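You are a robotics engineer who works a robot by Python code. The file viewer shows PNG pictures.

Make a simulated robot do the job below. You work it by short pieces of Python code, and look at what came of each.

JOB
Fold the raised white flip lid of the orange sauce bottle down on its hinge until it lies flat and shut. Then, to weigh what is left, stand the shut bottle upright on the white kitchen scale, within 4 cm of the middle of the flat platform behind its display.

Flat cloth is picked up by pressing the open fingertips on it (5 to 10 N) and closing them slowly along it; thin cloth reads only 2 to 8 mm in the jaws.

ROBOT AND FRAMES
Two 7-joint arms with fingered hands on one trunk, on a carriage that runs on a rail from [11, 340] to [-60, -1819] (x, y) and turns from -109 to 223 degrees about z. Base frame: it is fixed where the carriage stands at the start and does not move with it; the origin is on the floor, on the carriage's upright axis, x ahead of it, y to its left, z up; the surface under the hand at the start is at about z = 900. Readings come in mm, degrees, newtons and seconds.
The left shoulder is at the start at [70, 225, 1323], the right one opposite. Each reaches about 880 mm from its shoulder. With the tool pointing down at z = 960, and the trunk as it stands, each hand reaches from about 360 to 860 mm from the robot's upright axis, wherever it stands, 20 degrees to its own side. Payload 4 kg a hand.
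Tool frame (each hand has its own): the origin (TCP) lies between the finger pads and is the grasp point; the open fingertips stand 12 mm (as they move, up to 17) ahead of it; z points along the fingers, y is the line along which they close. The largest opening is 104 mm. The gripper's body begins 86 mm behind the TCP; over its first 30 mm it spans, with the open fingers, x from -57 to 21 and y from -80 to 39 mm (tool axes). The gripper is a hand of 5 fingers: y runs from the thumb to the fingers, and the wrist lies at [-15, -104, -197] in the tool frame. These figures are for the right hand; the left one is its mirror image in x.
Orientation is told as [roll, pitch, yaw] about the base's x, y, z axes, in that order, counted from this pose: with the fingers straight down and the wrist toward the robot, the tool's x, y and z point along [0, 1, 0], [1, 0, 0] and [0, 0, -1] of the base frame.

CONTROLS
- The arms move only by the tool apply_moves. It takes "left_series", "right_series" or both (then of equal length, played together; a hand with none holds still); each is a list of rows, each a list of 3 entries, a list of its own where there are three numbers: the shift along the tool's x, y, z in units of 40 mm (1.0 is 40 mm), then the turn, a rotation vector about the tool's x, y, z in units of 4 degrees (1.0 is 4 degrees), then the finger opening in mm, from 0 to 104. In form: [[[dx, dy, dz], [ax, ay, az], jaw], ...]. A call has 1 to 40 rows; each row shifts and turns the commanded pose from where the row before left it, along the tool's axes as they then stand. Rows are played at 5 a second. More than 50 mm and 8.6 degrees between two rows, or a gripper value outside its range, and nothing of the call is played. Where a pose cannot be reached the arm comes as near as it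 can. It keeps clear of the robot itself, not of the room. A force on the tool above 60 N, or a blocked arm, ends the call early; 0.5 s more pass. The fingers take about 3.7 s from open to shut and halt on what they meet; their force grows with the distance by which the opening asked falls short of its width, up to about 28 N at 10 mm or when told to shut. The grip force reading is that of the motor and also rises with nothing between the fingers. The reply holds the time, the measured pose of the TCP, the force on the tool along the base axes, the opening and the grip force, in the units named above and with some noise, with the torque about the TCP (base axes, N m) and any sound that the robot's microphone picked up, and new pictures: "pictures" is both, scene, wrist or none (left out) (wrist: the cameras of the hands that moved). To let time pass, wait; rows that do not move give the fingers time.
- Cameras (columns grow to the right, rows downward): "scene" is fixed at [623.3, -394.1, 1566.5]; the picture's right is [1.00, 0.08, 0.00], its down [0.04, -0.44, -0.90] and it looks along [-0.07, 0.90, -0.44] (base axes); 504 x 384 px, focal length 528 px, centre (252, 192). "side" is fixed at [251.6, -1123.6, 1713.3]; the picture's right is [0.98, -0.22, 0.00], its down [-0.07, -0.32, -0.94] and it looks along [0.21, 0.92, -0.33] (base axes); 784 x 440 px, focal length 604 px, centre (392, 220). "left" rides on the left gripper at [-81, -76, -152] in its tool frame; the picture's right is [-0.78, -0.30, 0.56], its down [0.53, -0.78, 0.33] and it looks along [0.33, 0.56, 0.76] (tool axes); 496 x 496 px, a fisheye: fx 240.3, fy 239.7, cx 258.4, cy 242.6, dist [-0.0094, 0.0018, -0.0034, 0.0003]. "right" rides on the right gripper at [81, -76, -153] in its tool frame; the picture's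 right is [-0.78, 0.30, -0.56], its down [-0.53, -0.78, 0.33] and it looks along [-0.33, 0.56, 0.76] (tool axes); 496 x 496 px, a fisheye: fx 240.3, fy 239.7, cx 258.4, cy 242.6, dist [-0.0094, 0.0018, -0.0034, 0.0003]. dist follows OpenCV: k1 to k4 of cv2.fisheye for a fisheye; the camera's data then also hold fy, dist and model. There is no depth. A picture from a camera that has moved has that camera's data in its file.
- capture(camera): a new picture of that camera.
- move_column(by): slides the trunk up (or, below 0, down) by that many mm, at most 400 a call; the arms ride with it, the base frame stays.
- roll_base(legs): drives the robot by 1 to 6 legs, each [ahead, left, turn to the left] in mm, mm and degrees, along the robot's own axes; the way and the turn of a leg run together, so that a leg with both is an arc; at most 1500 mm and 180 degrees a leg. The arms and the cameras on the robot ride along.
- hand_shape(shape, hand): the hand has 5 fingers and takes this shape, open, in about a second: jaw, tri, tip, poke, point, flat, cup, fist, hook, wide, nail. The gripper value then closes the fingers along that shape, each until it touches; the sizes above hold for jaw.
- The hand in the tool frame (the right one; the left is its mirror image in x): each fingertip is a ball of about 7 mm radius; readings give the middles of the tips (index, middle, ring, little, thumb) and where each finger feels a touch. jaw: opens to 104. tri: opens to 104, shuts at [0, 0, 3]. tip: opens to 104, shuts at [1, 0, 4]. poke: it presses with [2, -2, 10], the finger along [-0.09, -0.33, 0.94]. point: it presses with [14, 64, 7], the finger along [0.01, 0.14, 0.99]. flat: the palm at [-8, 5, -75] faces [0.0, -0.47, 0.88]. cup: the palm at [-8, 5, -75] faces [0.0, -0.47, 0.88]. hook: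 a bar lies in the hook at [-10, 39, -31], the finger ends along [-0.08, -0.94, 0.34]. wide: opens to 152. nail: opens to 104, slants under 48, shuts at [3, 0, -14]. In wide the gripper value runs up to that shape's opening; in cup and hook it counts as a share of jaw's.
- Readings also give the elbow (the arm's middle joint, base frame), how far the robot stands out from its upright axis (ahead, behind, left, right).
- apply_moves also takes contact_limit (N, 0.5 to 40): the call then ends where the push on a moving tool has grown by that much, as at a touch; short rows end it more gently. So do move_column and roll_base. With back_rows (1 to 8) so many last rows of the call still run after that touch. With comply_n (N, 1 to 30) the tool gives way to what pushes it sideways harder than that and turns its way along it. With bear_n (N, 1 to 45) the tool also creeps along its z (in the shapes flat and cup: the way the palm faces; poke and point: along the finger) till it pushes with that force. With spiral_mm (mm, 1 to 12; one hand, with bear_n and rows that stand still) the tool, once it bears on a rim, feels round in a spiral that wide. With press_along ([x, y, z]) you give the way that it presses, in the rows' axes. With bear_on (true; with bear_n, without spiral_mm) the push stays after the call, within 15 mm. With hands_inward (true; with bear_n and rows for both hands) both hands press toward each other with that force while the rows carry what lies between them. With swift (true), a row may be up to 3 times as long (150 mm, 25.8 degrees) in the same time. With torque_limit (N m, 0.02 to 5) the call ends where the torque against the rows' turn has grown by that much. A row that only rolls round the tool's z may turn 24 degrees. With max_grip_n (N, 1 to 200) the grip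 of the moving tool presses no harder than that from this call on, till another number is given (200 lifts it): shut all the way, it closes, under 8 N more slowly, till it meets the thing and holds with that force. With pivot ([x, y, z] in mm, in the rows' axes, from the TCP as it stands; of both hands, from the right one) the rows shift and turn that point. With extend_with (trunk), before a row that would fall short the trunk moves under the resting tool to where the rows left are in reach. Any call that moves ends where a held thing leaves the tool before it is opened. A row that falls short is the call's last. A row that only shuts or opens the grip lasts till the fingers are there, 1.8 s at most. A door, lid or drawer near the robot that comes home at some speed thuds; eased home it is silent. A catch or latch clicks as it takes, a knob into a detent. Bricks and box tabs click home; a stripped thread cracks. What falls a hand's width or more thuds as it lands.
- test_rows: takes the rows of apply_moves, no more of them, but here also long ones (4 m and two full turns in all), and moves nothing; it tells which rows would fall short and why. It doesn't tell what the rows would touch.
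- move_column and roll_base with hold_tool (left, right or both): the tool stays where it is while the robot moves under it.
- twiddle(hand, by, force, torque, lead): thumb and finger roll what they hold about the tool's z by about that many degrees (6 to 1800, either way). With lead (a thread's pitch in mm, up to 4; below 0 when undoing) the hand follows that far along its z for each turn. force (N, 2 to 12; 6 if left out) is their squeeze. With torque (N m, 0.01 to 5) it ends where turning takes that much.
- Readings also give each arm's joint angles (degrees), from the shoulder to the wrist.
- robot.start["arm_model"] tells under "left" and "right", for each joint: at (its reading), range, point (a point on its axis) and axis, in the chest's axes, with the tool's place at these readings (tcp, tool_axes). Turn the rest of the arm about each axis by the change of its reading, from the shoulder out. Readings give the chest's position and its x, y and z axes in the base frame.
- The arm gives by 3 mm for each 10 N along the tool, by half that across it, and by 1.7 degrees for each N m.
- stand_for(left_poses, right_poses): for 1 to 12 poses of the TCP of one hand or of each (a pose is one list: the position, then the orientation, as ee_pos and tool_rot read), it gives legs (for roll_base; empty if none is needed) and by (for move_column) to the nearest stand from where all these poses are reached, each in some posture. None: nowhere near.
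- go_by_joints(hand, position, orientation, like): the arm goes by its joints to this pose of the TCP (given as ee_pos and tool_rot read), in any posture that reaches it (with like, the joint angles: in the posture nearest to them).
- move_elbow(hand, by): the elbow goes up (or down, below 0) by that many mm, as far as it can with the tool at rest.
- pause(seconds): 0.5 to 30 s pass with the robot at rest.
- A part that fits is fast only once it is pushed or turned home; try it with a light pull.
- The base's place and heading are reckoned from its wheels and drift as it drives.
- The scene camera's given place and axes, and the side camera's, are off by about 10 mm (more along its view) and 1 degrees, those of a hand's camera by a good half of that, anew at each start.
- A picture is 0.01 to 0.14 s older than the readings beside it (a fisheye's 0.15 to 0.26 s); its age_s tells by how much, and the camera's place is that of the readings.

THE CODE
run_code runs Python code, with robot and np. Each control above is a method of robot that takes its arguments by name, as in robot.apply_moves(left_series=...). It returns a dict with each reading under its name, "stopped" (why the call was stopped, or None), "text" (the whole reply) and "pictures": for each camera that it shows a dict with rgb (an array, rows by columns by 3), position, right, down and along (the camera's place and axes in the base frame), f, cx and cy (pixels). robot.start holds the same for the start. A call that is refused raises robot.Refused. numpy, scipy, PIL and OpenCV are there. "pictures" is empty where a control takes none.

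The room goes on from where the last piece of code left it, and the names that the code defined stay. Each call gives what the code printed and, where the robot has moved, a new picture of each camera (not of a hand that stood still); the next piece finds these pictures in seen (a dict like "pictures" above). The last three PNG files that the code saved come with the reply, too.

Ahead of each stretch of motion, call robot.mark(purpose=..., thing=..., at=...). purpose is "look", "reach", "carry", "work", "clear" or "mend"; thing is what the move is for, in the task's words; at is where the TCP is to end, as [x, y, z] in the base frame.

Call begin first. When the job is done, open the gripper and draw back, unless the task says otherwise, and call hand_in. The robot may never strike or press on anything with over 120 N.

Request:
begin()

```text
The code runs in /workdir/runs/start0.
time: 0.0
left_ee_pos: [374.5, 520.2, 1315.0]
left_tool_rot: [0.0, 0.1, 0.1]
left_contact_force: [-0.4, 0.9, -0.2]
left_wrist_torque: [0.0, 0.02, -0.02]
left_finger_gap: 103.7
left_finger_force: 0.1
left_shape: jaw
left_fingertips: [[-6.0, 58.2, 2.8], [10.7, 59.0, 4.0], [27.8, 59.8, -0.4], [42.9, 56.9, -18.7], [0.1, -58.9, 2.2]]
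left_joint angles: [61.9, 112.7, -37.5, 109.2, 106.5, -73.6, 4.9]
left_elbow: [-27.7, 544.5, 1394.6]
right_ee_pos: [515.6, 39.4, 1358.1]
right_tool_rot: [0.0, 0.0, 0.1]
right_contact_force: [-0.4, -0.5, 0.0]
right_wrist_torque: [0.02, 0.01, 0.02]
right_finger_gap: 103.8
right_finger_force: 0.0
right_shape: jaw
right_fingertips: [[5.8, 57.7, 2.6], [-10.9, 59.2, 3.8], [-28.0, 59.4, 0.2], [-43.1, 57.2, -18.8], [0.4, -58.9, 1.2]]
right_joint angles: [111.5, 12.1, -74.5, 93.3, -104.7, 102.6, -102.5]
right_elbow: [381.3, -278.4, 1452.8]
trunk travel left (down, up): [-818.0, 122.0]
robot x, y, heading: [-1.3, 1.5, -0.1]
stands out: [592.0, 228.0, 608.0, 2043.0]
chest position: [-0.9, -0.5, 1323.9]
chest axes: [[1.0, 0.0, 0.0], [0.0, 1.0, 0.0], [0.0, 0.0, 1.0]]
at 0 s; pictures: scene, right, left, side
```

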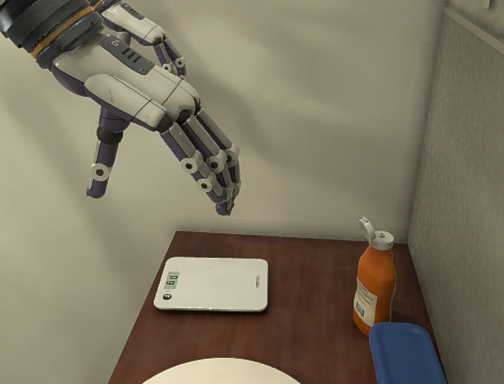

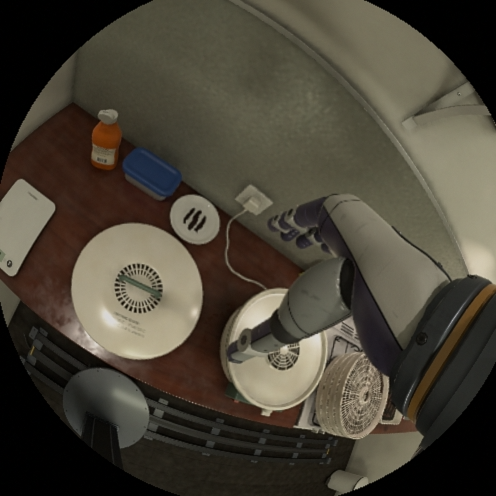

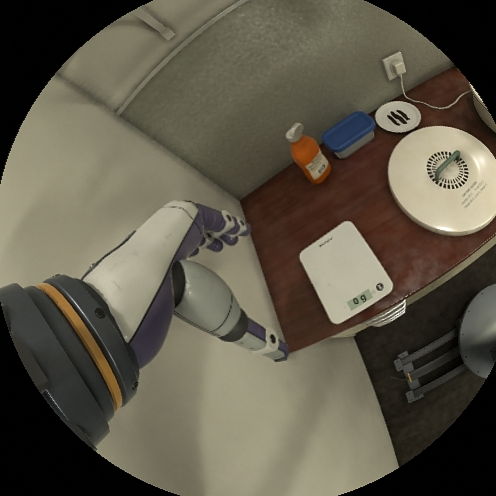

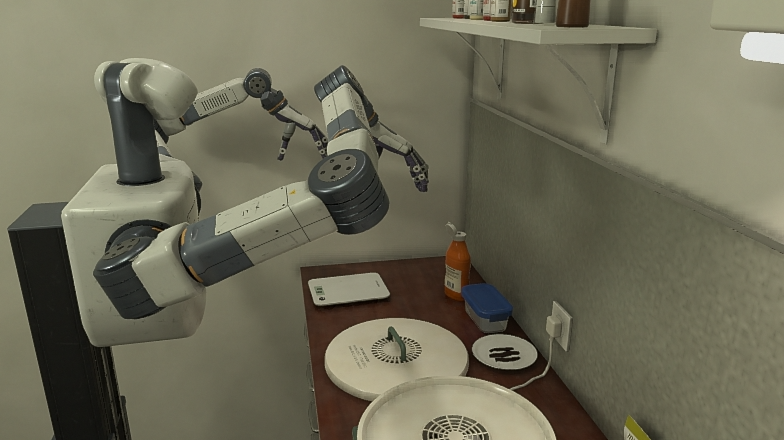

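```python
import numpy as np, cv2
from PIL import Image
S=robot.start
print(S.keys())
for k,p in S['pictures'].items():
    print(k,{a:(b if a!='rgb' else b.shape) for a,b in p.items()})
print(S['arm_model'])
def zoom(p,x0,y0,x1,y1,s,name,grid=True):
    im=p['rgb'] if isinstance(p,dict) else p
    c=np.ascontiguousarray(im[y0:y1,x0:x1]).astype(np.uint8)
    c=cv2.resize(c,None,fx=s,fy=s,interpolation=cv2.INTER_CUBIC)
    if grid:
        st=10 if s>=5 else 20
        for x in range((x0//st+1)*st,x1,st):
            X=int((x-x0+0.5)*s); cv2.line(c,(X,0),(X,8),(255,255,0),1); cv2.putText(c,str(x),(X-12,20),0,0.35,(255,255,0),1)
        for y in range((y0//st+1)*st,y1,st):
            Y=int((y-y0+0.5)*s); cv2.line(c,(0,Y),(8,Y),(255,255,0),1); cv2.putText(c,str(y),(10,Y+4),0,0.35,(255,255,0),1)
    Image.fromarray(c).save(name)
    return c
def avg(cam,n=10):
    ims=[]
    for i in range(n):
        r=robot.capture(camera=cam); p=r['pictures'][cam]; ims.append(p['rgb'].astype(float))
    p=dict(p); p['rgb']=np.clip(np.mean(ims,0),0,255).astype(np.uint8); return p
P={c:avg(c,6) for c in ['scene','side','left','right']}
zoom(P['scene'],335,205,425,345,7,'a.png')
zoom(P['side'],425,210,505,310,9,'b.png')
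zoom(P['left'],270,110,350,195,10,'c.png')
```

```text
dict_keys(['stopped', 'text', 'time', 'left_ee_pos', 'left_tool_rot', 'left_contact_force', 'left_wrist_torque', 'left_finger_gap', 'left_finger_force', 'left_shape', 'left_fingertips', 'left_joint angles', 'left_elbow', 'right_ee_pos', 'right_tool_rot', 'right_contact_force', 'right_wrist_torque', 'right_finger_gap', 'right_finger_force', 'right_shape', 'right_fingertips', 'right_joint angles', 'right_elbow', 'trunk travel left (down, up)', 'robot x, y, heading', 'stands out', 'chest position', 'chest axes', 'pictures', 'arm_model'])
scene {'position': array([ 623.3, -394.1, 1566.5]), 'right': array([0.9968, 0.0805, 0.    ]), 'down': array([ 0.0352, -0.4355, -0.8995]), 'along': array([-0.0724,  0.8966, -0.437 ]), 'f': 527.5, 'cx': 252.0, 'cy': 192.0, 'age_s': 0.072, 'rgb': (384, 504, 3)}
right {'position': array([ 439.8,  121.1, 1512.1]), 'right': array([ 0.2949, -0.7764,  0.557 ]), 'down': array([-0.7779, -0.5336, -0.332 ]), 'along': array([ 0.555 , -0.3353, -0.7613]), 'f': 240.3, 'cx': 258.4, 'cy': 242.6, 'fy': 239.7, 'dist': array([-0.0094,  0.0018, -0.0034,  0.0003]), 'model': 'fisheye', 'age_s': 0.211, 'rgb': (496, 496, 3)}
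left {'position': array([ 298.,  441., 1467.]), 'right': array([-0.2943, -0.7779, -0.5552]), 'down': array([-0.7775,  0.5327, -0.3344]), 'along': array([ 0.5558,  0.3333, -0.7616]), 'f': 240.3, 'cx': 258.4, 'cy': 242.6, 'fy': 239.7, 'dist': array([-0.0094,  0.0018, -0.0034,  0.0003]), 'model': 'fisheye', 'age_s': 0.254, 'rgb': (496, 496, 3)}
side {'position': array([  251.6, -1123.6,  1713.3]), 'right': array([ 0.9759, -0.2184,  0.    ]), 'down': array([-0.0722, -0.3227, -0.9437]), 'along': array([ 0.2061,  0.9209, -0.3307]), 'f': 604.4, 'cx': 392.0, 'cy': 220.0, 'age_s': 0.069, 'rgb': (440, 784, 3)}
{'left': {'at': [61.85, 112.71, -37.54, 109.19, 106.5, -73.59, 4.88], 'range': [[-66.0, 170.0], [-23.0, 147.0], [-147.0, 147.0], [2.0, 144.0], [-164.0, 164.0], [-115.0, 115.0], [-172.0, 172.0]], 'point': [[70.0, 155.0, 0.0], [70.0, 225.0, 0.0], [35.2, 319.1, 18.6], [-28.4, 543.3, 70.6], [66.4, 554.0, 112.8], [269.5, 536.4, 188.9], [302.6, 536.4, 145.0]], 'axis': [[0.0, -1.0, 0.0], [0.4717, 0.0, 0.8817], [0.3405, -0.9224, -0.1822], [0.3575, 0.3062, -0.8823], [-0.9332, 0.081, -0.3501], [-0.0673, -0.9964, -0.0512], [-0.6023, -0.0003, 0.7983]], 'slides': [False, False, False, False, False, False, False], 'tcp': [374.1, 521.5, -8.3], 'tool_axes': [[-0.0006, 1.0, -0.0001], [1.0, 0.0006, 0.0006], [0.0006, -0.0001, -1.0]]}, 'right': {'at': [111.53, 12.1, -74.54, 93.29, -104.74, 102.57, -102.5], 'range': [[-66.0, 170.0], [-23.0, 147.0], [-147.0, 147.0], [2.0, 144.0], [-164.0, 164.0], [-115.0, 115.0], [-172.0, 172.0]], 'point': [[70.0, -155.0, 0.0], [70.0, -225.0, 0.0], [162.7, -246.4, 36.6], [381.0, -277.4, 128.5], [403.1, -182.9, 166.8], [411.3, 24.4, 232.3], [444.4, 24.4, 188.4]], 'axis': [[0.0, -1.0, 0.0], [0.367, 0.0, -0.9302], [0.9096, -0.2096, 0.3589], [-0.4057, -0.2607, 0.876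], [0.0376, 0.9529, 0.301], [-0.7799, 0.2163, -0.5873], [0.6016, 0.0002, -0.7988]], 'slides': [False, False, False, False, False, False, False], 'tcp': [515.7, 39.5, 35.0], 'tool_axes': [[-0.0002, 1.0, 0.0002], [1.0, 0.0002, -0.0003], [-0.0003, 0.0002, -1.0]]}}
at 0 s; pictures: a.png, b.png, c.png
```

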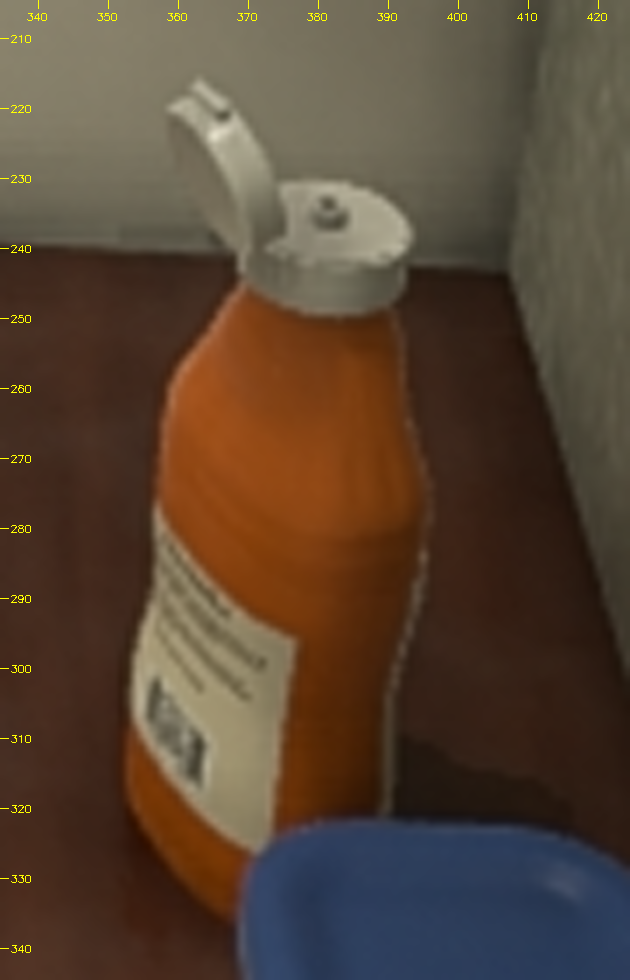

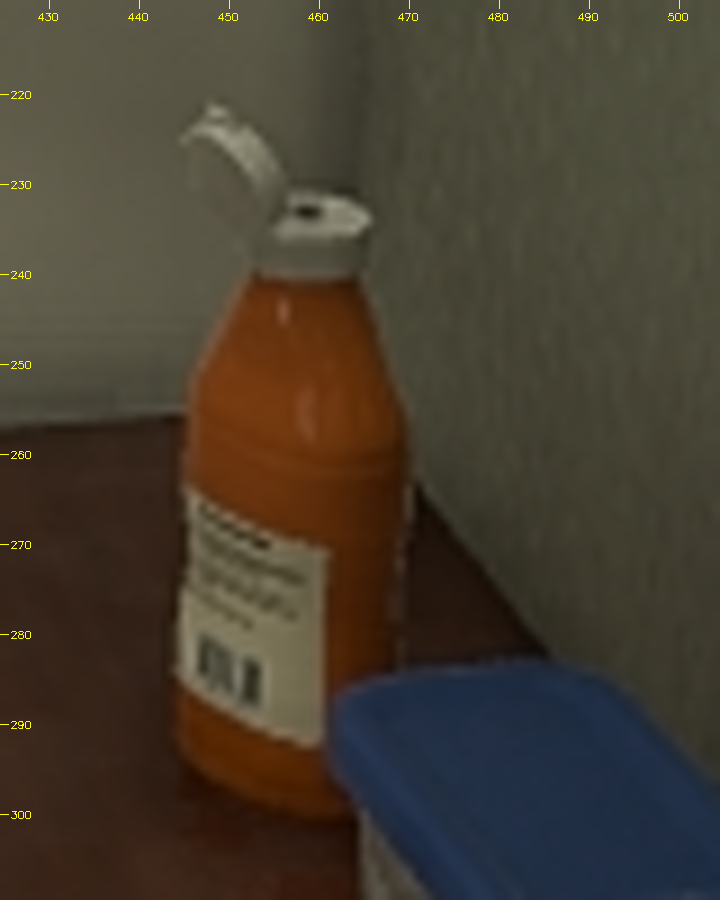

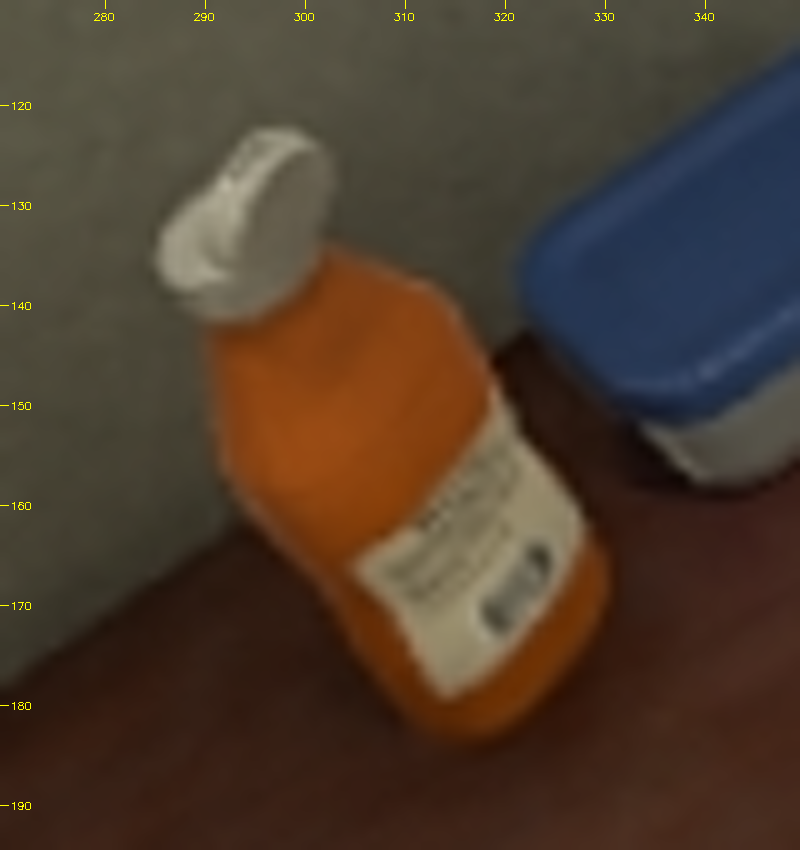

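```python
zoom(P['right'],70,95,150,185,10,'a.png')
zoom(P['scene'],130,210,450,384,4,'b.png')
zoom(P['left'],230,40,496,370,4,'c.png')
```

```text
at 0 s; pictures: a.png, b.png, c.png
```

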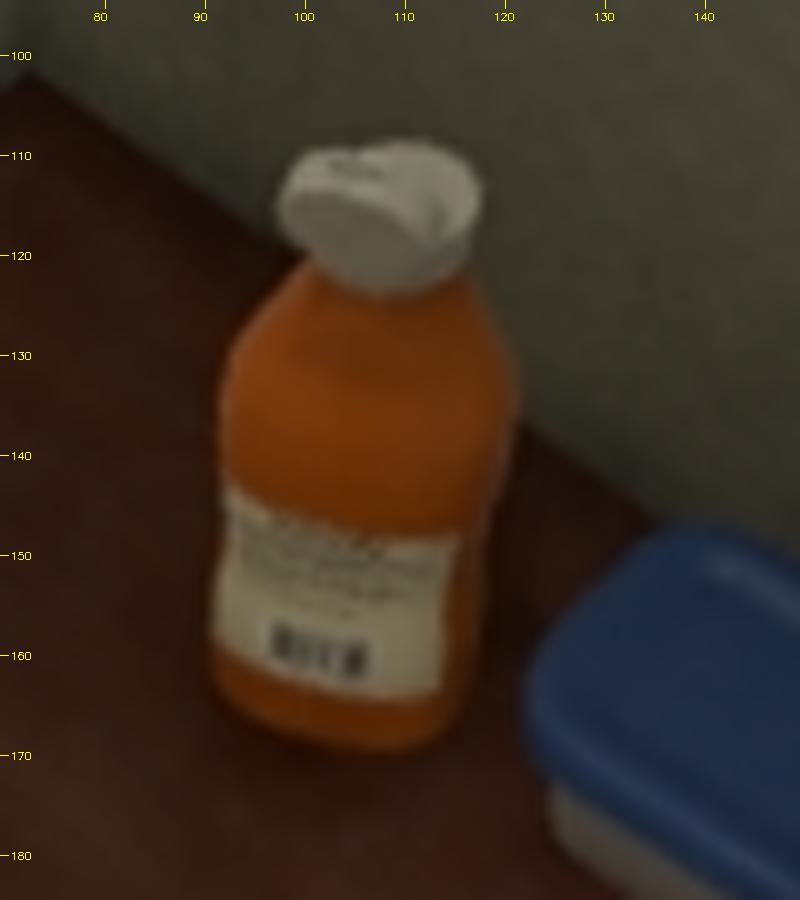

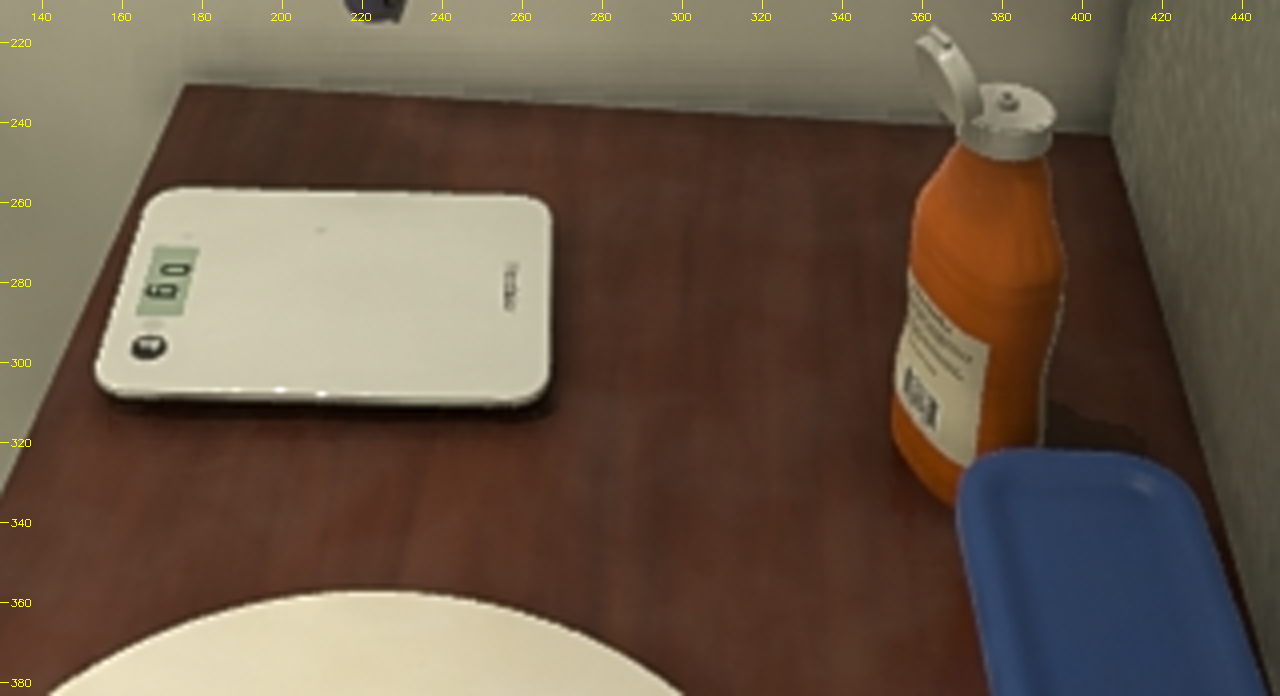

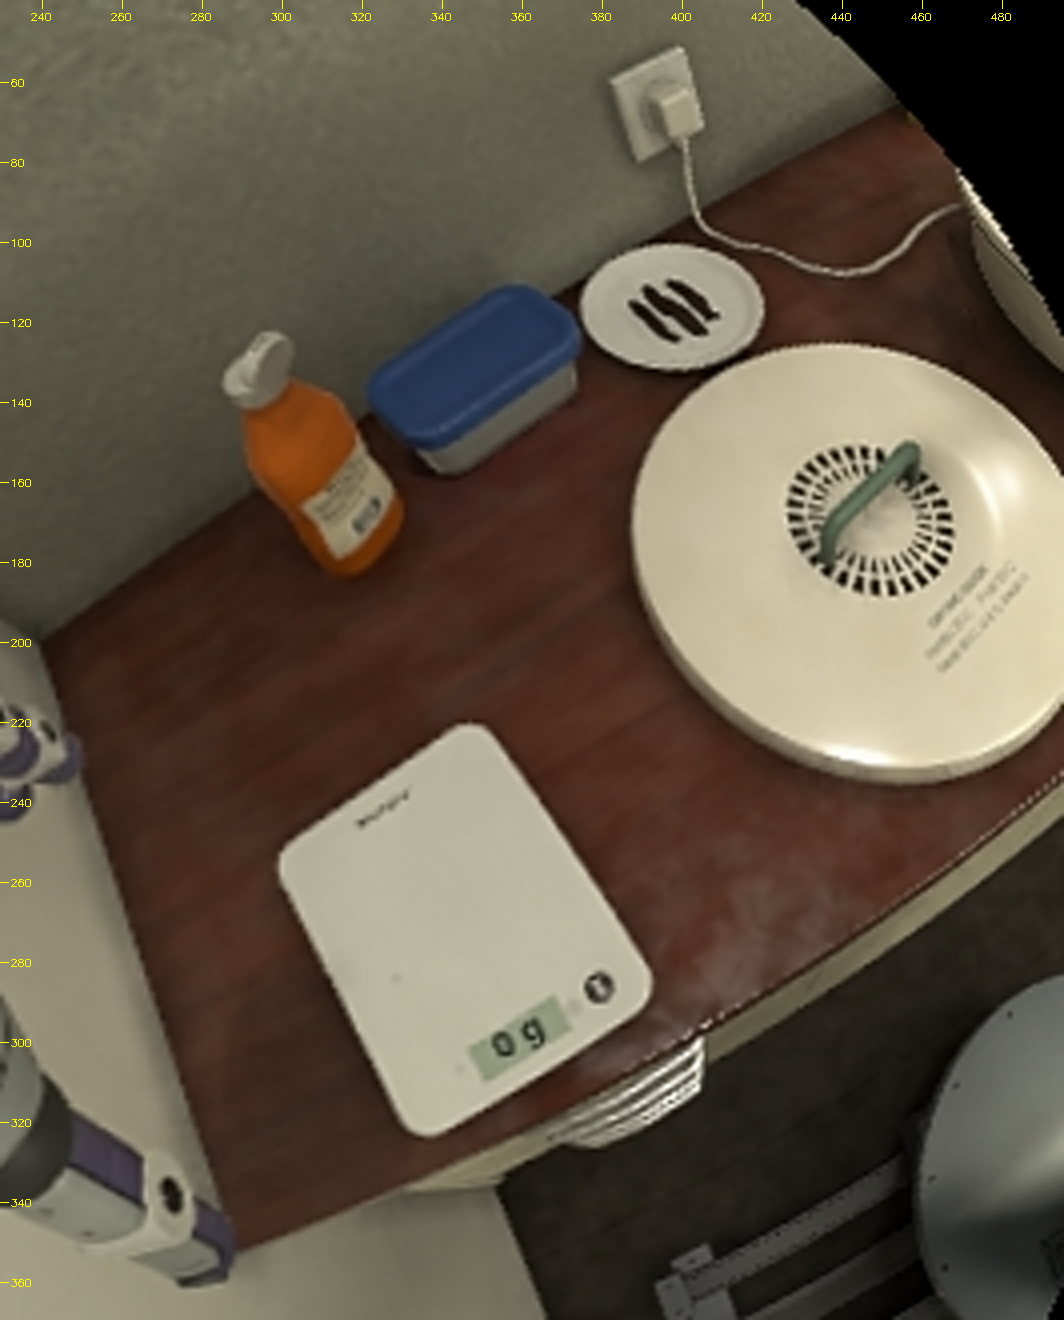

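```python
zoom(P['right'],0,80,290,370,4,'a.png')
zoom(P['side'],290,200,600,420,4,'b.png')
```

```text
at 0 s; pictures: a.png, b.png
```

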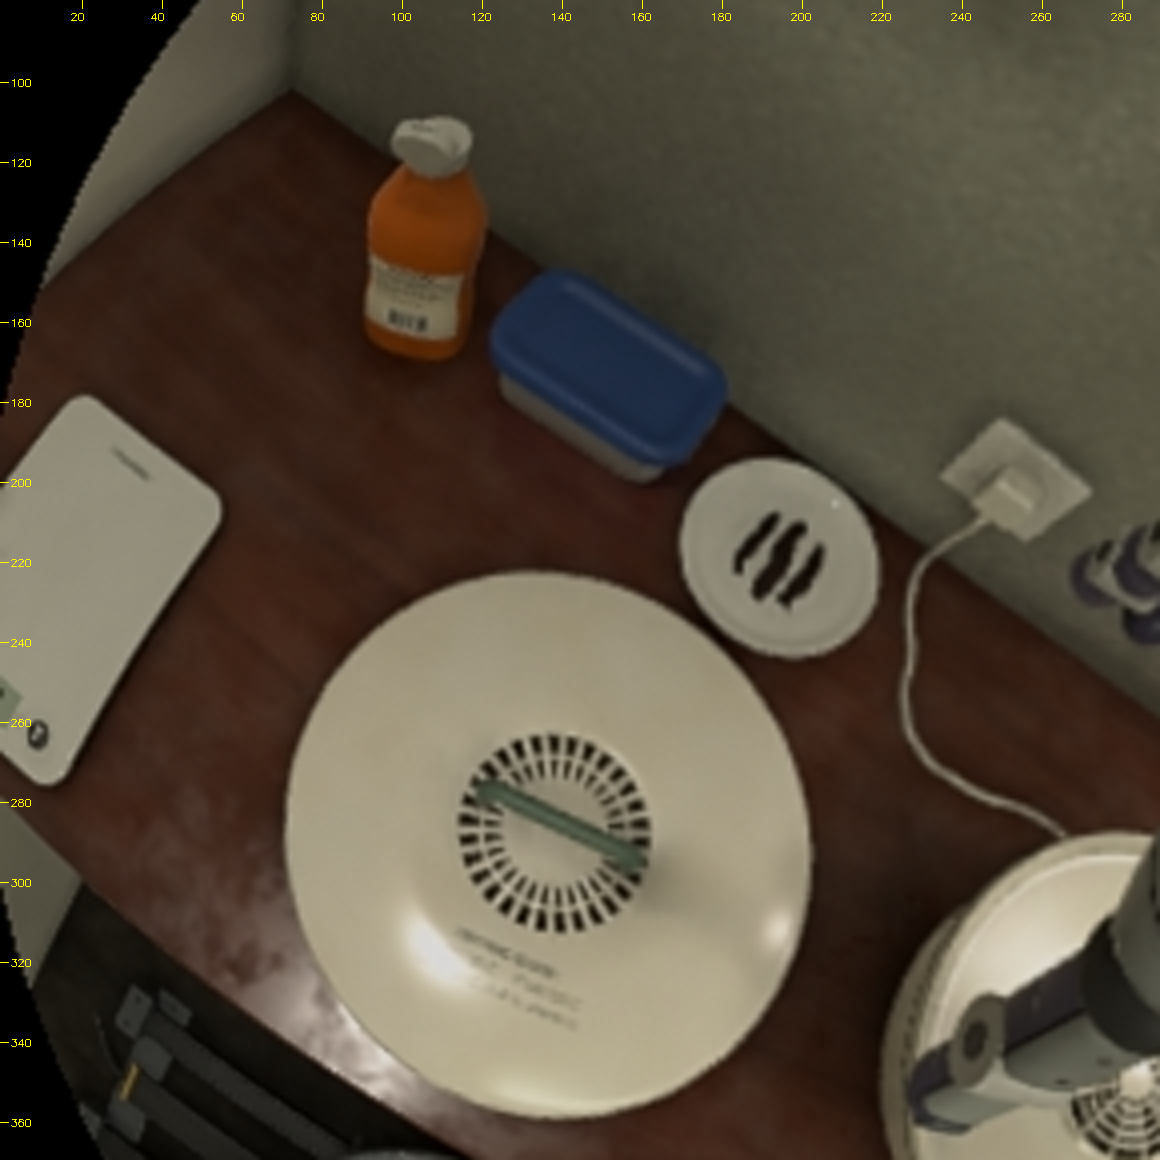

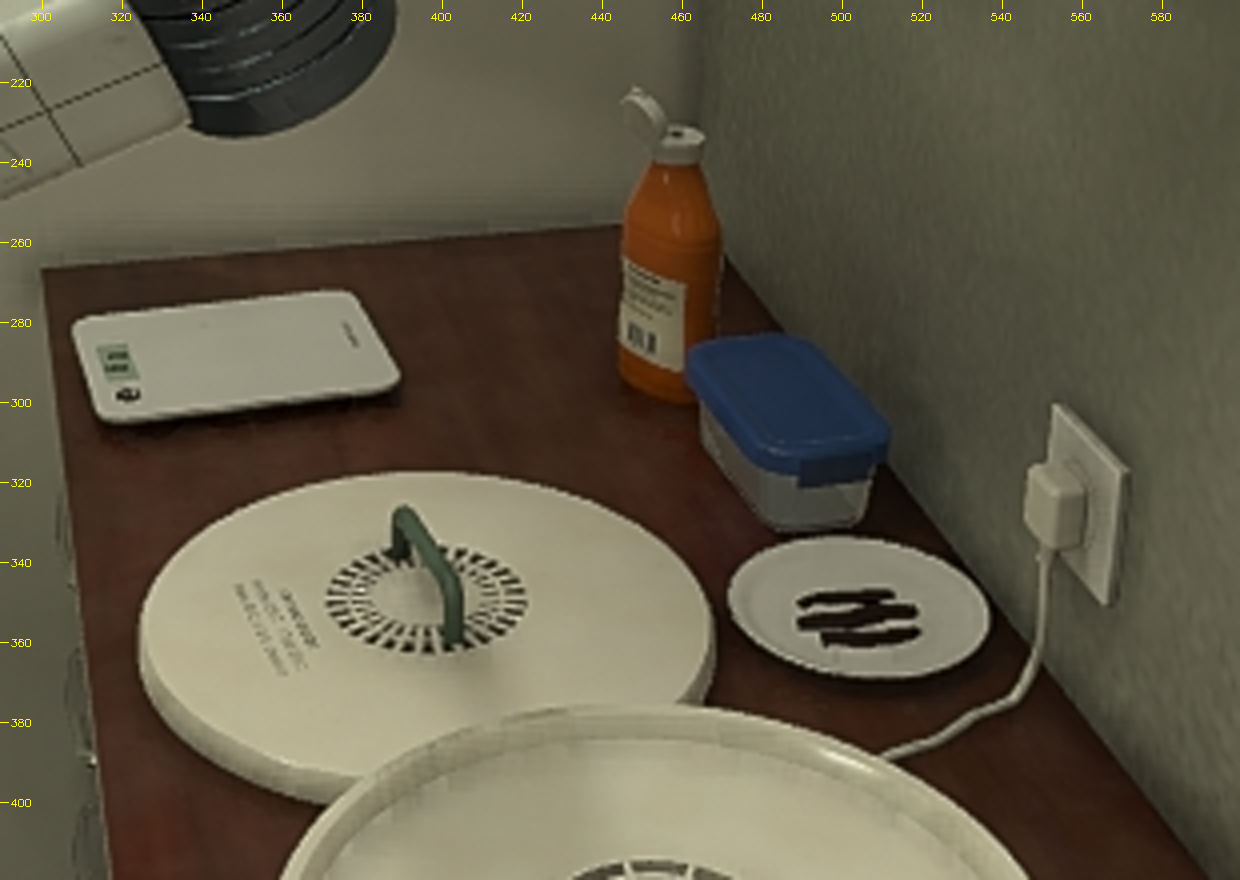

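```python
from scipy.spatial.transform import Rotation as Rot
from scipy.optimize import least_squares
R0=np.array([[0,1,0],[1,0,0],[0,0,-1.]]).T
def Rtool(rpy): return Rot.from_euler('xyz',rpy,degrees=True).as_matrix()@R0
def rpy_of(R): return Rot.from_matrix(R@R0.T).as_euler('xyz',degrees=True)
def camR(p):
    M=np.array([p['right'],p['down'],p['along']]).T
    u,s,v=np.linalg.svd(M); return u@v
def proj(p,X,d=None):
    X=np.atleast_2d(X).astype(float); R=camR(p); c=np.array(p['position'],float)
    if d is not None:
        c=c+R@d[:3]; R=R@Rot.from_rotvec(np.radians(d[3:6])).as_matrix()
    q=(X-c)@R
    if p.get('model')=='fisheye':
        r=np.hypot(q[:,0],q[:,1]); th=np.arctan2(r,q[:,2]); k=p['dist']
        td=th*(1+k[0]*th**2+k[1]*th**4+k[2]*th**6+k[3]*th**8)
        return np.c_[p['f']*td*q[:,0]/r+p['cx'],p['fy']*td*q[:,1]/r+p['cy']]
    return np.c_[p['f']*q[:,0]/q[:,2]+p['cx'],p['f']*q[:,1]/q[:,2]+p['cy']]
def ray(p,uv,d=None):
    R=camR(p); c=np.array(p['position'],float)
    if d is not None:
        c=c+R@d[:3]; R=R@Rot.from_rotvec(np.radians(d[3:6])).as_matrix()
    if p.get('model')=='fisheye':
        x=(uv[0]-p['cx'])/p['f']; y=(uv[1]-p['cy'])/p['fy']; td=np.hypot(x,y); th=td; k=p['dist']
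        for i in range(20): th=td/(1+k[0]*th**2+k[1]*th**4+k[2]*th**6+k[3]*th**8)
        v=np.array([x/td*np.sin(th),y/td*np.sin(th),np.cos(th)])
    else:
        v=np.array([(uv[0]-p['cx'])/p['f'],(uv[1]-p['cy'])/p['f'],1]); v/=np.linalg.norm(v)
    return c,R@v
def tipsW(r,h): return np.array(r[h+'_ee_pos'])+np.array(r[h+'_fingertips'])@Rtool(r[h+'_tool_rot']).T
def zoomm(p,x0,y0,x1,y1,s,name,pts=None,d=None,rad=3):
    c=zoom(p,x0,y0,x1,y1,s,name)
    if pts is not None:
        for u,v in proj(p,pts,d):
            cv2.circle(c,(int((u-x0+.5)*s),int((v-y0+.5)*s)),rad,(0,255,0),-1)
    Image.fromarray(c).save(name); return c
T=np.r_[tipsW(S,'left'),tipsW(S,'right')]
print(T)
zoomm(P['scene'],70,120,260,230,6,'a.png',T)
zoomm(P['side'],260,110,440,200,7,'b.png',T)
a=zoomm(P['left'],190,190,310,380,5,'c.png',T[:5]); b=zoomm(P['right'],210,190,340,380,5,'c.png',T[5:])
Image.fromarray(np.hstack([a,b])).save('c.png')
```

```text
[[ 432.70540777  514.30157857 1312.09842615]
 [ 433.47416396  531.00294574 1310.89703172]
 [ 434.25199584  548.10432935 1315.29562875]
 [ 431.35758968  563.19930066 1333.60066233]
 [ 315.59616517  520.19719346 1312.90280319]
 [ 573.28978921   45.30069661 1355.5       ]
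 [ 574.81893391   28.60334004 1354.3       ]
 [ 575.04877872   11.50371515 1357.9       ]
 [ 572.87513653   -3.60010157 1376.9       ]
 [ 456.69939158   39.69719955 1356.9       ]]
at 0 s; pictures: a.png, b.png, c.png
```

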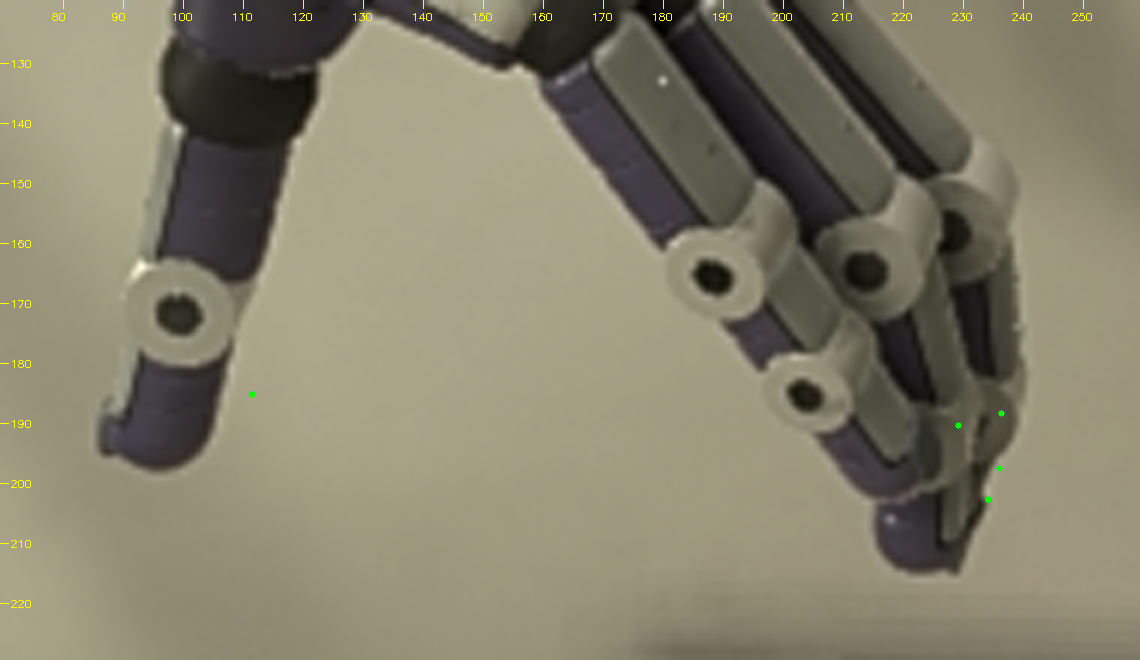

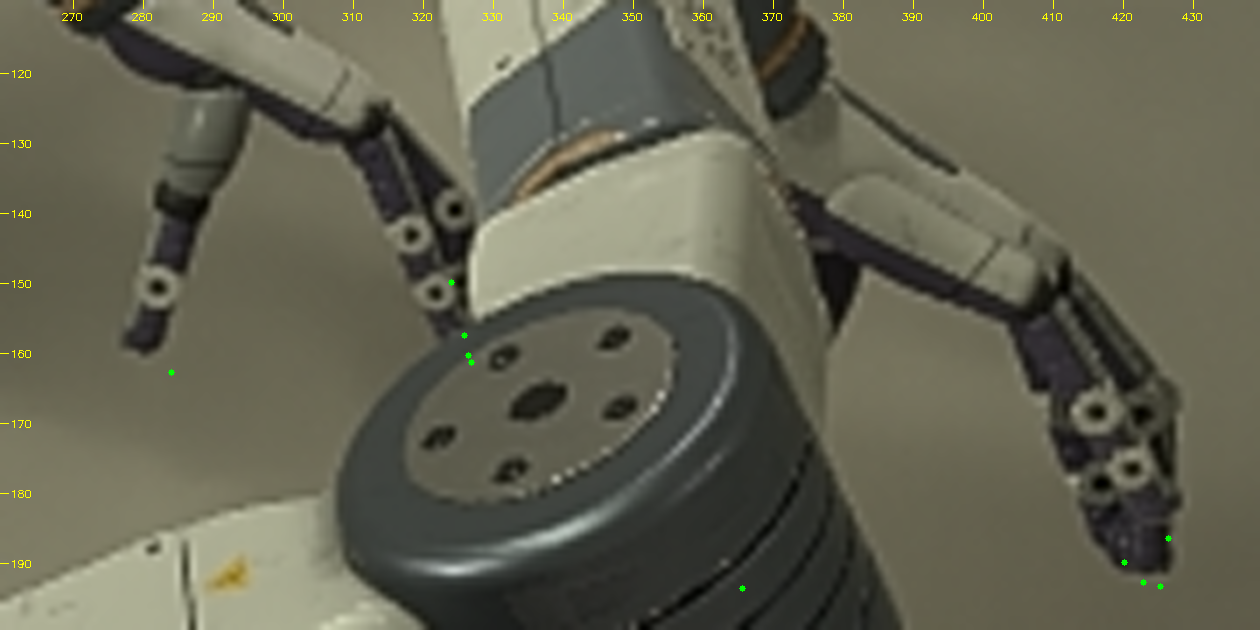

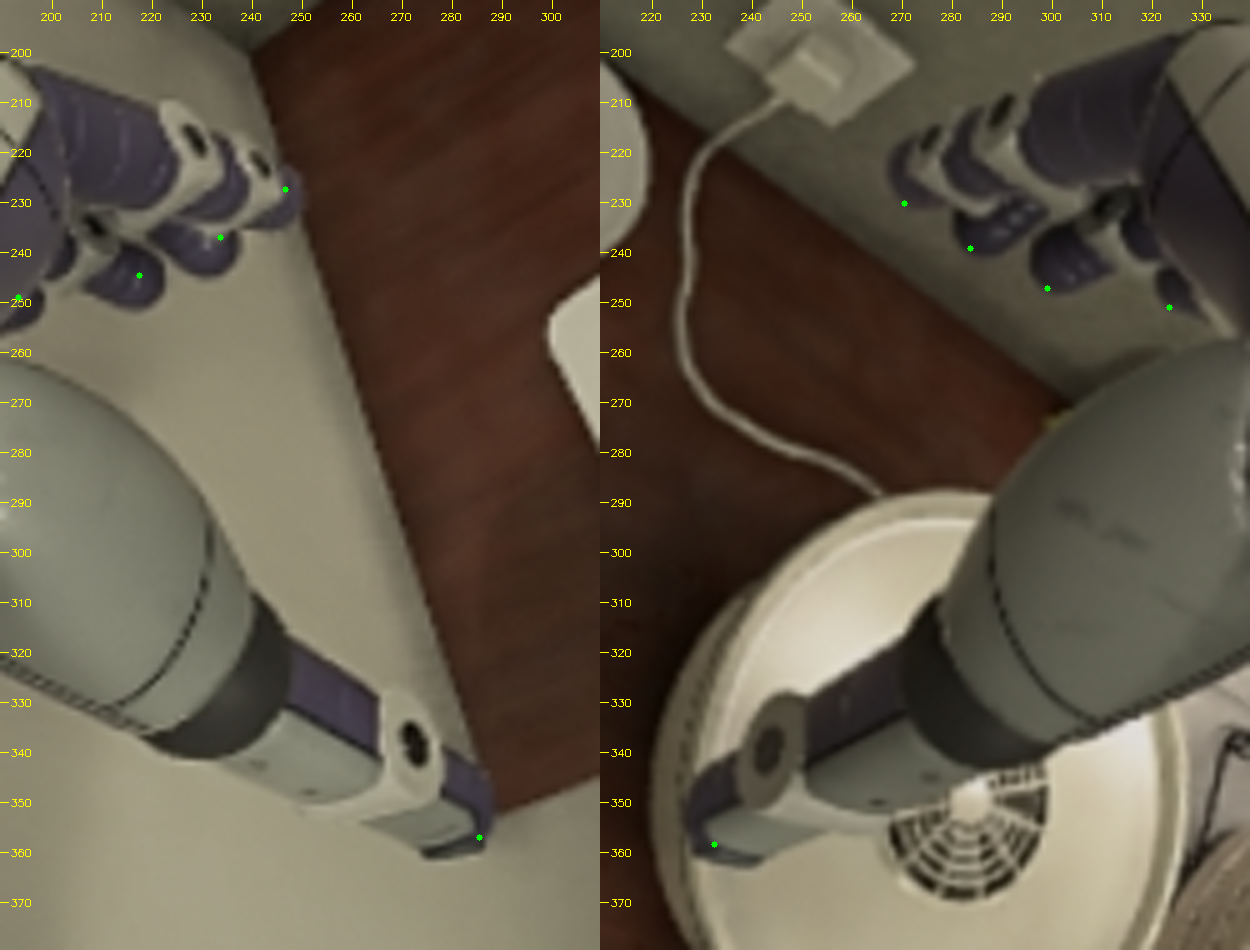

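```python
obs={
'button':{'scene':(166.75,296.25),'left':(379.1,286.5),'right':(9,263.25),'side':(321.5,298.25)},
'logo':{'scene':(257.25,281.25),'left':(325.5,241.75),'right':(32.25,195.5),'side':(377,283.25)},
'cBL':{'scene':(407,243.25),'left':(240,201.0),'right':(72.5,101.75)},
'cFL':{'scene':(176,230.5),'left':(288.5,352.3),'side':(299.75,266.75)},
'bar':{'scene':(359.6,309.2),'side':(450.06,283.9),'left':(321.2,168.5),'right':(101.5,159.6)},
'labTR':{'scene':(377.1,295.9),'side':(460.9,270.5),'right':(115.3,148.2)},
'labBR':{'side':(460.3,292.4),'right':(113.6,163.7)},
'labTL':{'left':(304.8,166.3),'right':(91.9,142.7)},
's1':{'left':(382,59.5),'right':(250.25,184),'side':(553.25,300.5)},
's2':{'left':(400.25,51),'right':(272.5,202),'side':(570.5,317)},
's3':{'left':(389.25,80),'right':(234.75,198.75)},
's4':{'right':(256.25,215.25),'side':(566,350.75)},
'jerky':{'left':(397.75,117),'right':(194.25,219.5),'side':(504,353.75)},
'vent':{'left':(447.2,169.7),'right':(138.2,287.8),'side':(396.2,348.8)},
'spout':{'scene':(381.6,235.3),'side':(458.8,233.2)},
'tab':{'scene':(364.5,218.3),'side':(448.7,221.7),'right':(103.5,110.3),'left':(293.3,125.3)},
}
anch=[('scene',9,(96,188.5),1.5),('scene',7,(223.3,207),1.5),('scene',8,(217.5,194.5),1.5),('side',4,(280.2,157.4),1),
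('left',2,(216,245),1.2),('left',1,(231.2,238.3),1.2),('left',0,(243.5,229.3),1.2),('left',4,(280,352.5),3),
('right',7,(302.5,241.5),1.2),('right',6,(287,234.3),1.2),('right',5,(274,224.5),1.2),('right',9,(236.5,352.5),3)]
cams=['scene','side','left','right']; names=list(obs)
def tri(o,D=None,PP=None):
    PP=PP or P
    A=np.zeros((3,3)); b=np.zeros(3)
    for c,uv in o.items():
        c0,v=ray(PP[c],uv,None if D is None else D[c]); M=np.eye(3)-np.outer(v,v); A+=M; b+=M@c0
    return np.linalg.solve(A,b)
x0=np.r_[np.zeros(24),np.concatenate([tri(obs[n]) for n in names])]
def res(x):
    D={c:x[6*i:6*i+6] for i,c in enumerate(cams)}; X=x[24:].reshape(-1,3); r=[]
    for c in cams:
        s=np.array([7,7,12,.7,.7,.7]) if c in('scene','side') else np.array([3.5,3.5,5,.4,.4,.4])
        r+=list(D[c]/s)
    for n,Xi in zip(names,X):
        for c,uv in obs[n].items(): r+=list((proj(P[c],Xi,D[c])[0]-uv)/0.5)
    for c,i,uv,s in anch: r+=list((proj(P[c],T[i],D[c])[0]-uv)/s)
    return np.array(r)
sol=least_squares(res,x0,loss='soft_l1'); x=sol.x
D={c:x[6*i:6*i+6] for i,c in enumerate(cams)}; XX=dict(zip(names,x[24:].reshape(-1,3)))
np.set_printoptions(precision=2,suppress=True,linewidth=150)
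cov=np.linalg.inv(sol.jac.T@sol.jac); sd=np.sqrt(np.diag(cov))
print(D,sol.cost)
for i,n in enumerate(names): print(n,XX[n],sd[24+3*i:27+3*i],{c:(proj(P[c],XX[n],D[c])[0]-uv).round(1).tolist() for c,uv in obs[n].items()})
for c,i,uv,s in anch: print(c,i,proj(P[c],T[i],D[c])[0]-uv)
```

```text
{'scene': array([  3.4 , -13.05,  12.8 ,  -1.28,   0.76,   0.08]), 'side': array([-2.08,  3.  , 12.93, -0.38,  0.36, -0.06]), 'left': array([  3.55,  -0.85, -11.59,   0.01,  -0.06,   0.02]), 'right': array([-2.05,  2.57, -0.19, -0.64, -0.31, -0.08])} 14.754138572235957
button [405.25 437.91 916.49] [2.26 1.94 4.1 ] {'scene': [0.1, 0.1], 'left': [0.2, 0.1], 'right': [-0.2, 0.0], 'side': [0.2, -0.1]}
logo [579.27 500.29 916.15] [2.82 2.28 4.45] {'scene': [-0.0, -0.0], 'left': [-0.1, 0.1], 'right': [0.0, 0.2], 'side': [0.2, -0.1]}
cBL [921.85 699.24 896.67] [5.85 5.17 6.63] {'scene': [-0.1, 0.2], 'left': [-0.6, -0.3], 'right': [-0.1, 0.1]}
cFL [366.23 718.78 895.08] [2.69 4.22 5.77] {'scene': [-0.1, -0.0], 'left': [0.0, 0.1], 'side': [0.2, 0.0]}
bar [773.41 396.51 941.7 ] [3.6  2.23 4.37] {'scene': [0.2, -0.2], 'side': [-0.1, 0.1], 'left': [0.1, -0.1], 'right': [-0.1, 0.3]}
labTR [794.32 367.1  995.87] [3.63 2.85 4.29] {'scene': [-0.1, 0.1], 'side': [0.0, -0.1], 'right': [-0.0, -0.2]}
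labBR [794.62 365.29 927.55] [4.05 3.19 4.95] {'side': [-0.1, 0.0], 'right': [0.0, -0.1]}
labTL [768.92 432.67 992.77] [4.15 2.22 4.92] {'left': [0.0, 0.0], 'right': [0.0, -0.0]}
s1 [ 891.18   11.69 1069.67] [4.23 2.81 3.9 ] {'left': [0.7, 0.1], 'right': [-0.5, 0.0], 'side': [0.4, -0.3]}
s2 [ 889.27  -68.85 1069.41] [4.12 3.1  3.82] {'left': [-0.4, -0.0], 'right': [0.2, 0.0], 'side': [-0.2, 0.2]}
s3 [891.14  10.8  985.44] [6.54 3.49 6.67] {'left': [0.0, 0.0], 'right': [0.0, -0.0]}
s4 [887.15 -70.26 986.75] [4.27 3.37 4.23] {'right': [0.1, -0.1], 'side': [-0.1, 0.1]}
jerky [807.23  72.59 902.85] [3.92 2.65 4.59] {'left': [0.1, 0.2], 'right': [0.1, -0.1], 'side': [0.0, -0.1]}
vent [546.31 113.75 926.61] [2.65 2.06 4.11] {'left': [0.0, -0.3], 'right': [-0.3, -0.0], 'side': [-0.1, 0.2]}
spout [ 797.25  408.61 1093.48] [4.14 8.74 5.88] {'scene': [0.1, 0.1], 'side': [-0.3, -0.2]}
tab [ 762.03  395.24 1134.03] [3.04 1.83 2.97] {'scene': [-0.1, -0.2], 'side': [-0.1, 0.4], 'right': [0.7, 0.0], 'left': [-0.1, 0.2]}
scene 9 [ 0.54 -0.58]
scene 7 [-0.55 -0.29]
scene 8 [-0.13  0.4 ]
side 4 [-0.27 -0.4 ]
left 2 [0.06 0.33]
left 1 [ 0.29 -0.05]
left 0 [ 0.25 -0.29]
left 4 [-0.82 -1.17]
right 7 [-0.18  0.48]
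right 6 [-0.03 -0.49]
right 5 [-0.   0.2]
right 9 [-0.13  0.11]
at 0 s; pictures: none, as the robot has not moved
```

```python
def onz(c,uv,z,PP=None):
    PP=PP or P
    c0,v=ray(PP[c],uv,D[c]); return c0+v*(z-c0[2])/v[2]
def model(m):
    cx,cy,yaw=m['cx'],m['cy'],np.radians(m['yaw'])
    u=np.array([np.cos(yaw),np.sin(yaw),0]); w=np.array([-u[1],u[0],0]); Z=np.array([0,0,1.]); C=np.array([cx,cy,0])
    t=np.linspace(0,2*np.pi,60); cur=[]
    for z in (m['zt'],m['zb']): cur.append(C+z*Z+m['r']*(np.outer(np.cos(t),u)+np.outer(np.sin(t),w)))
    H=C+m['zt']*Z-u*m['r']; a=np.radians(m['ang']); e=u*np.cos(a)+Z*np.sin(a); n=-u*np.sin(a)+Z*np.cos(a)
    for h in (0,m['th']): cur.append(H+e*m['r']+n*h+m['r']*(np.outer(np.cos(t),e)+np.outer(np.sin(t),w)))
    for z,a_,b_ in m['body']:
        p=2/m.get('n',2.5)
        cur.append(C+z*Z+a_*np.outer(np.sign(np.cos(t))*abs(np.cos(t))**p,u)+b_*np.outer(np.sign(np.sin(t))*abs(np.sin(t))**p,w))
    return cur
def over(p,d,curves,s=None,half=None,cen=None):
    uv=proj(p,np.vstack(curves),d); lo=uv.min(0)-8; hi=uv.max(0)+8
    x0,y0=np.maximum(lo,0).astype(int); x1,y1=np.minimum(hi,p['rgb'].shape[1::-1]).astype(int)
    s=s or max(1,int(850/max(y1-y0,x1-x0)))
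    c=zoom(p,x0,y0,x1,y1,s,'/tmp/t.jpg')
    for cu in curves:
        q=((proj(p,cu,d)-[x0,y0]+.5)*s).astype(np.int32)
        cv2.polylines(c,[q],False,(0,255,255),1)
    return c
def hs(L,name):
    h=max(a.shape[0] for a in L)
    Image.fromarray(np.hstack([np.pad(a,((0,h-a.shape[0]),(0,0),(0,0))) for a in L])).save(name)
m=dict(cx=797,cy=407,yaw=20,zt=1092,zb=1075,r=21,ang=118,th=8,body=[(902,26,40),(945,27,41),(980,25,39),(1020,27,42)])
L=[over(P[c],D[c],model(m)) for c in cams]
hs(L[:2],'a.png'); hs(L[2:],'b.png')
```

```text
at 0 s; pictures: a.png, b.png
```

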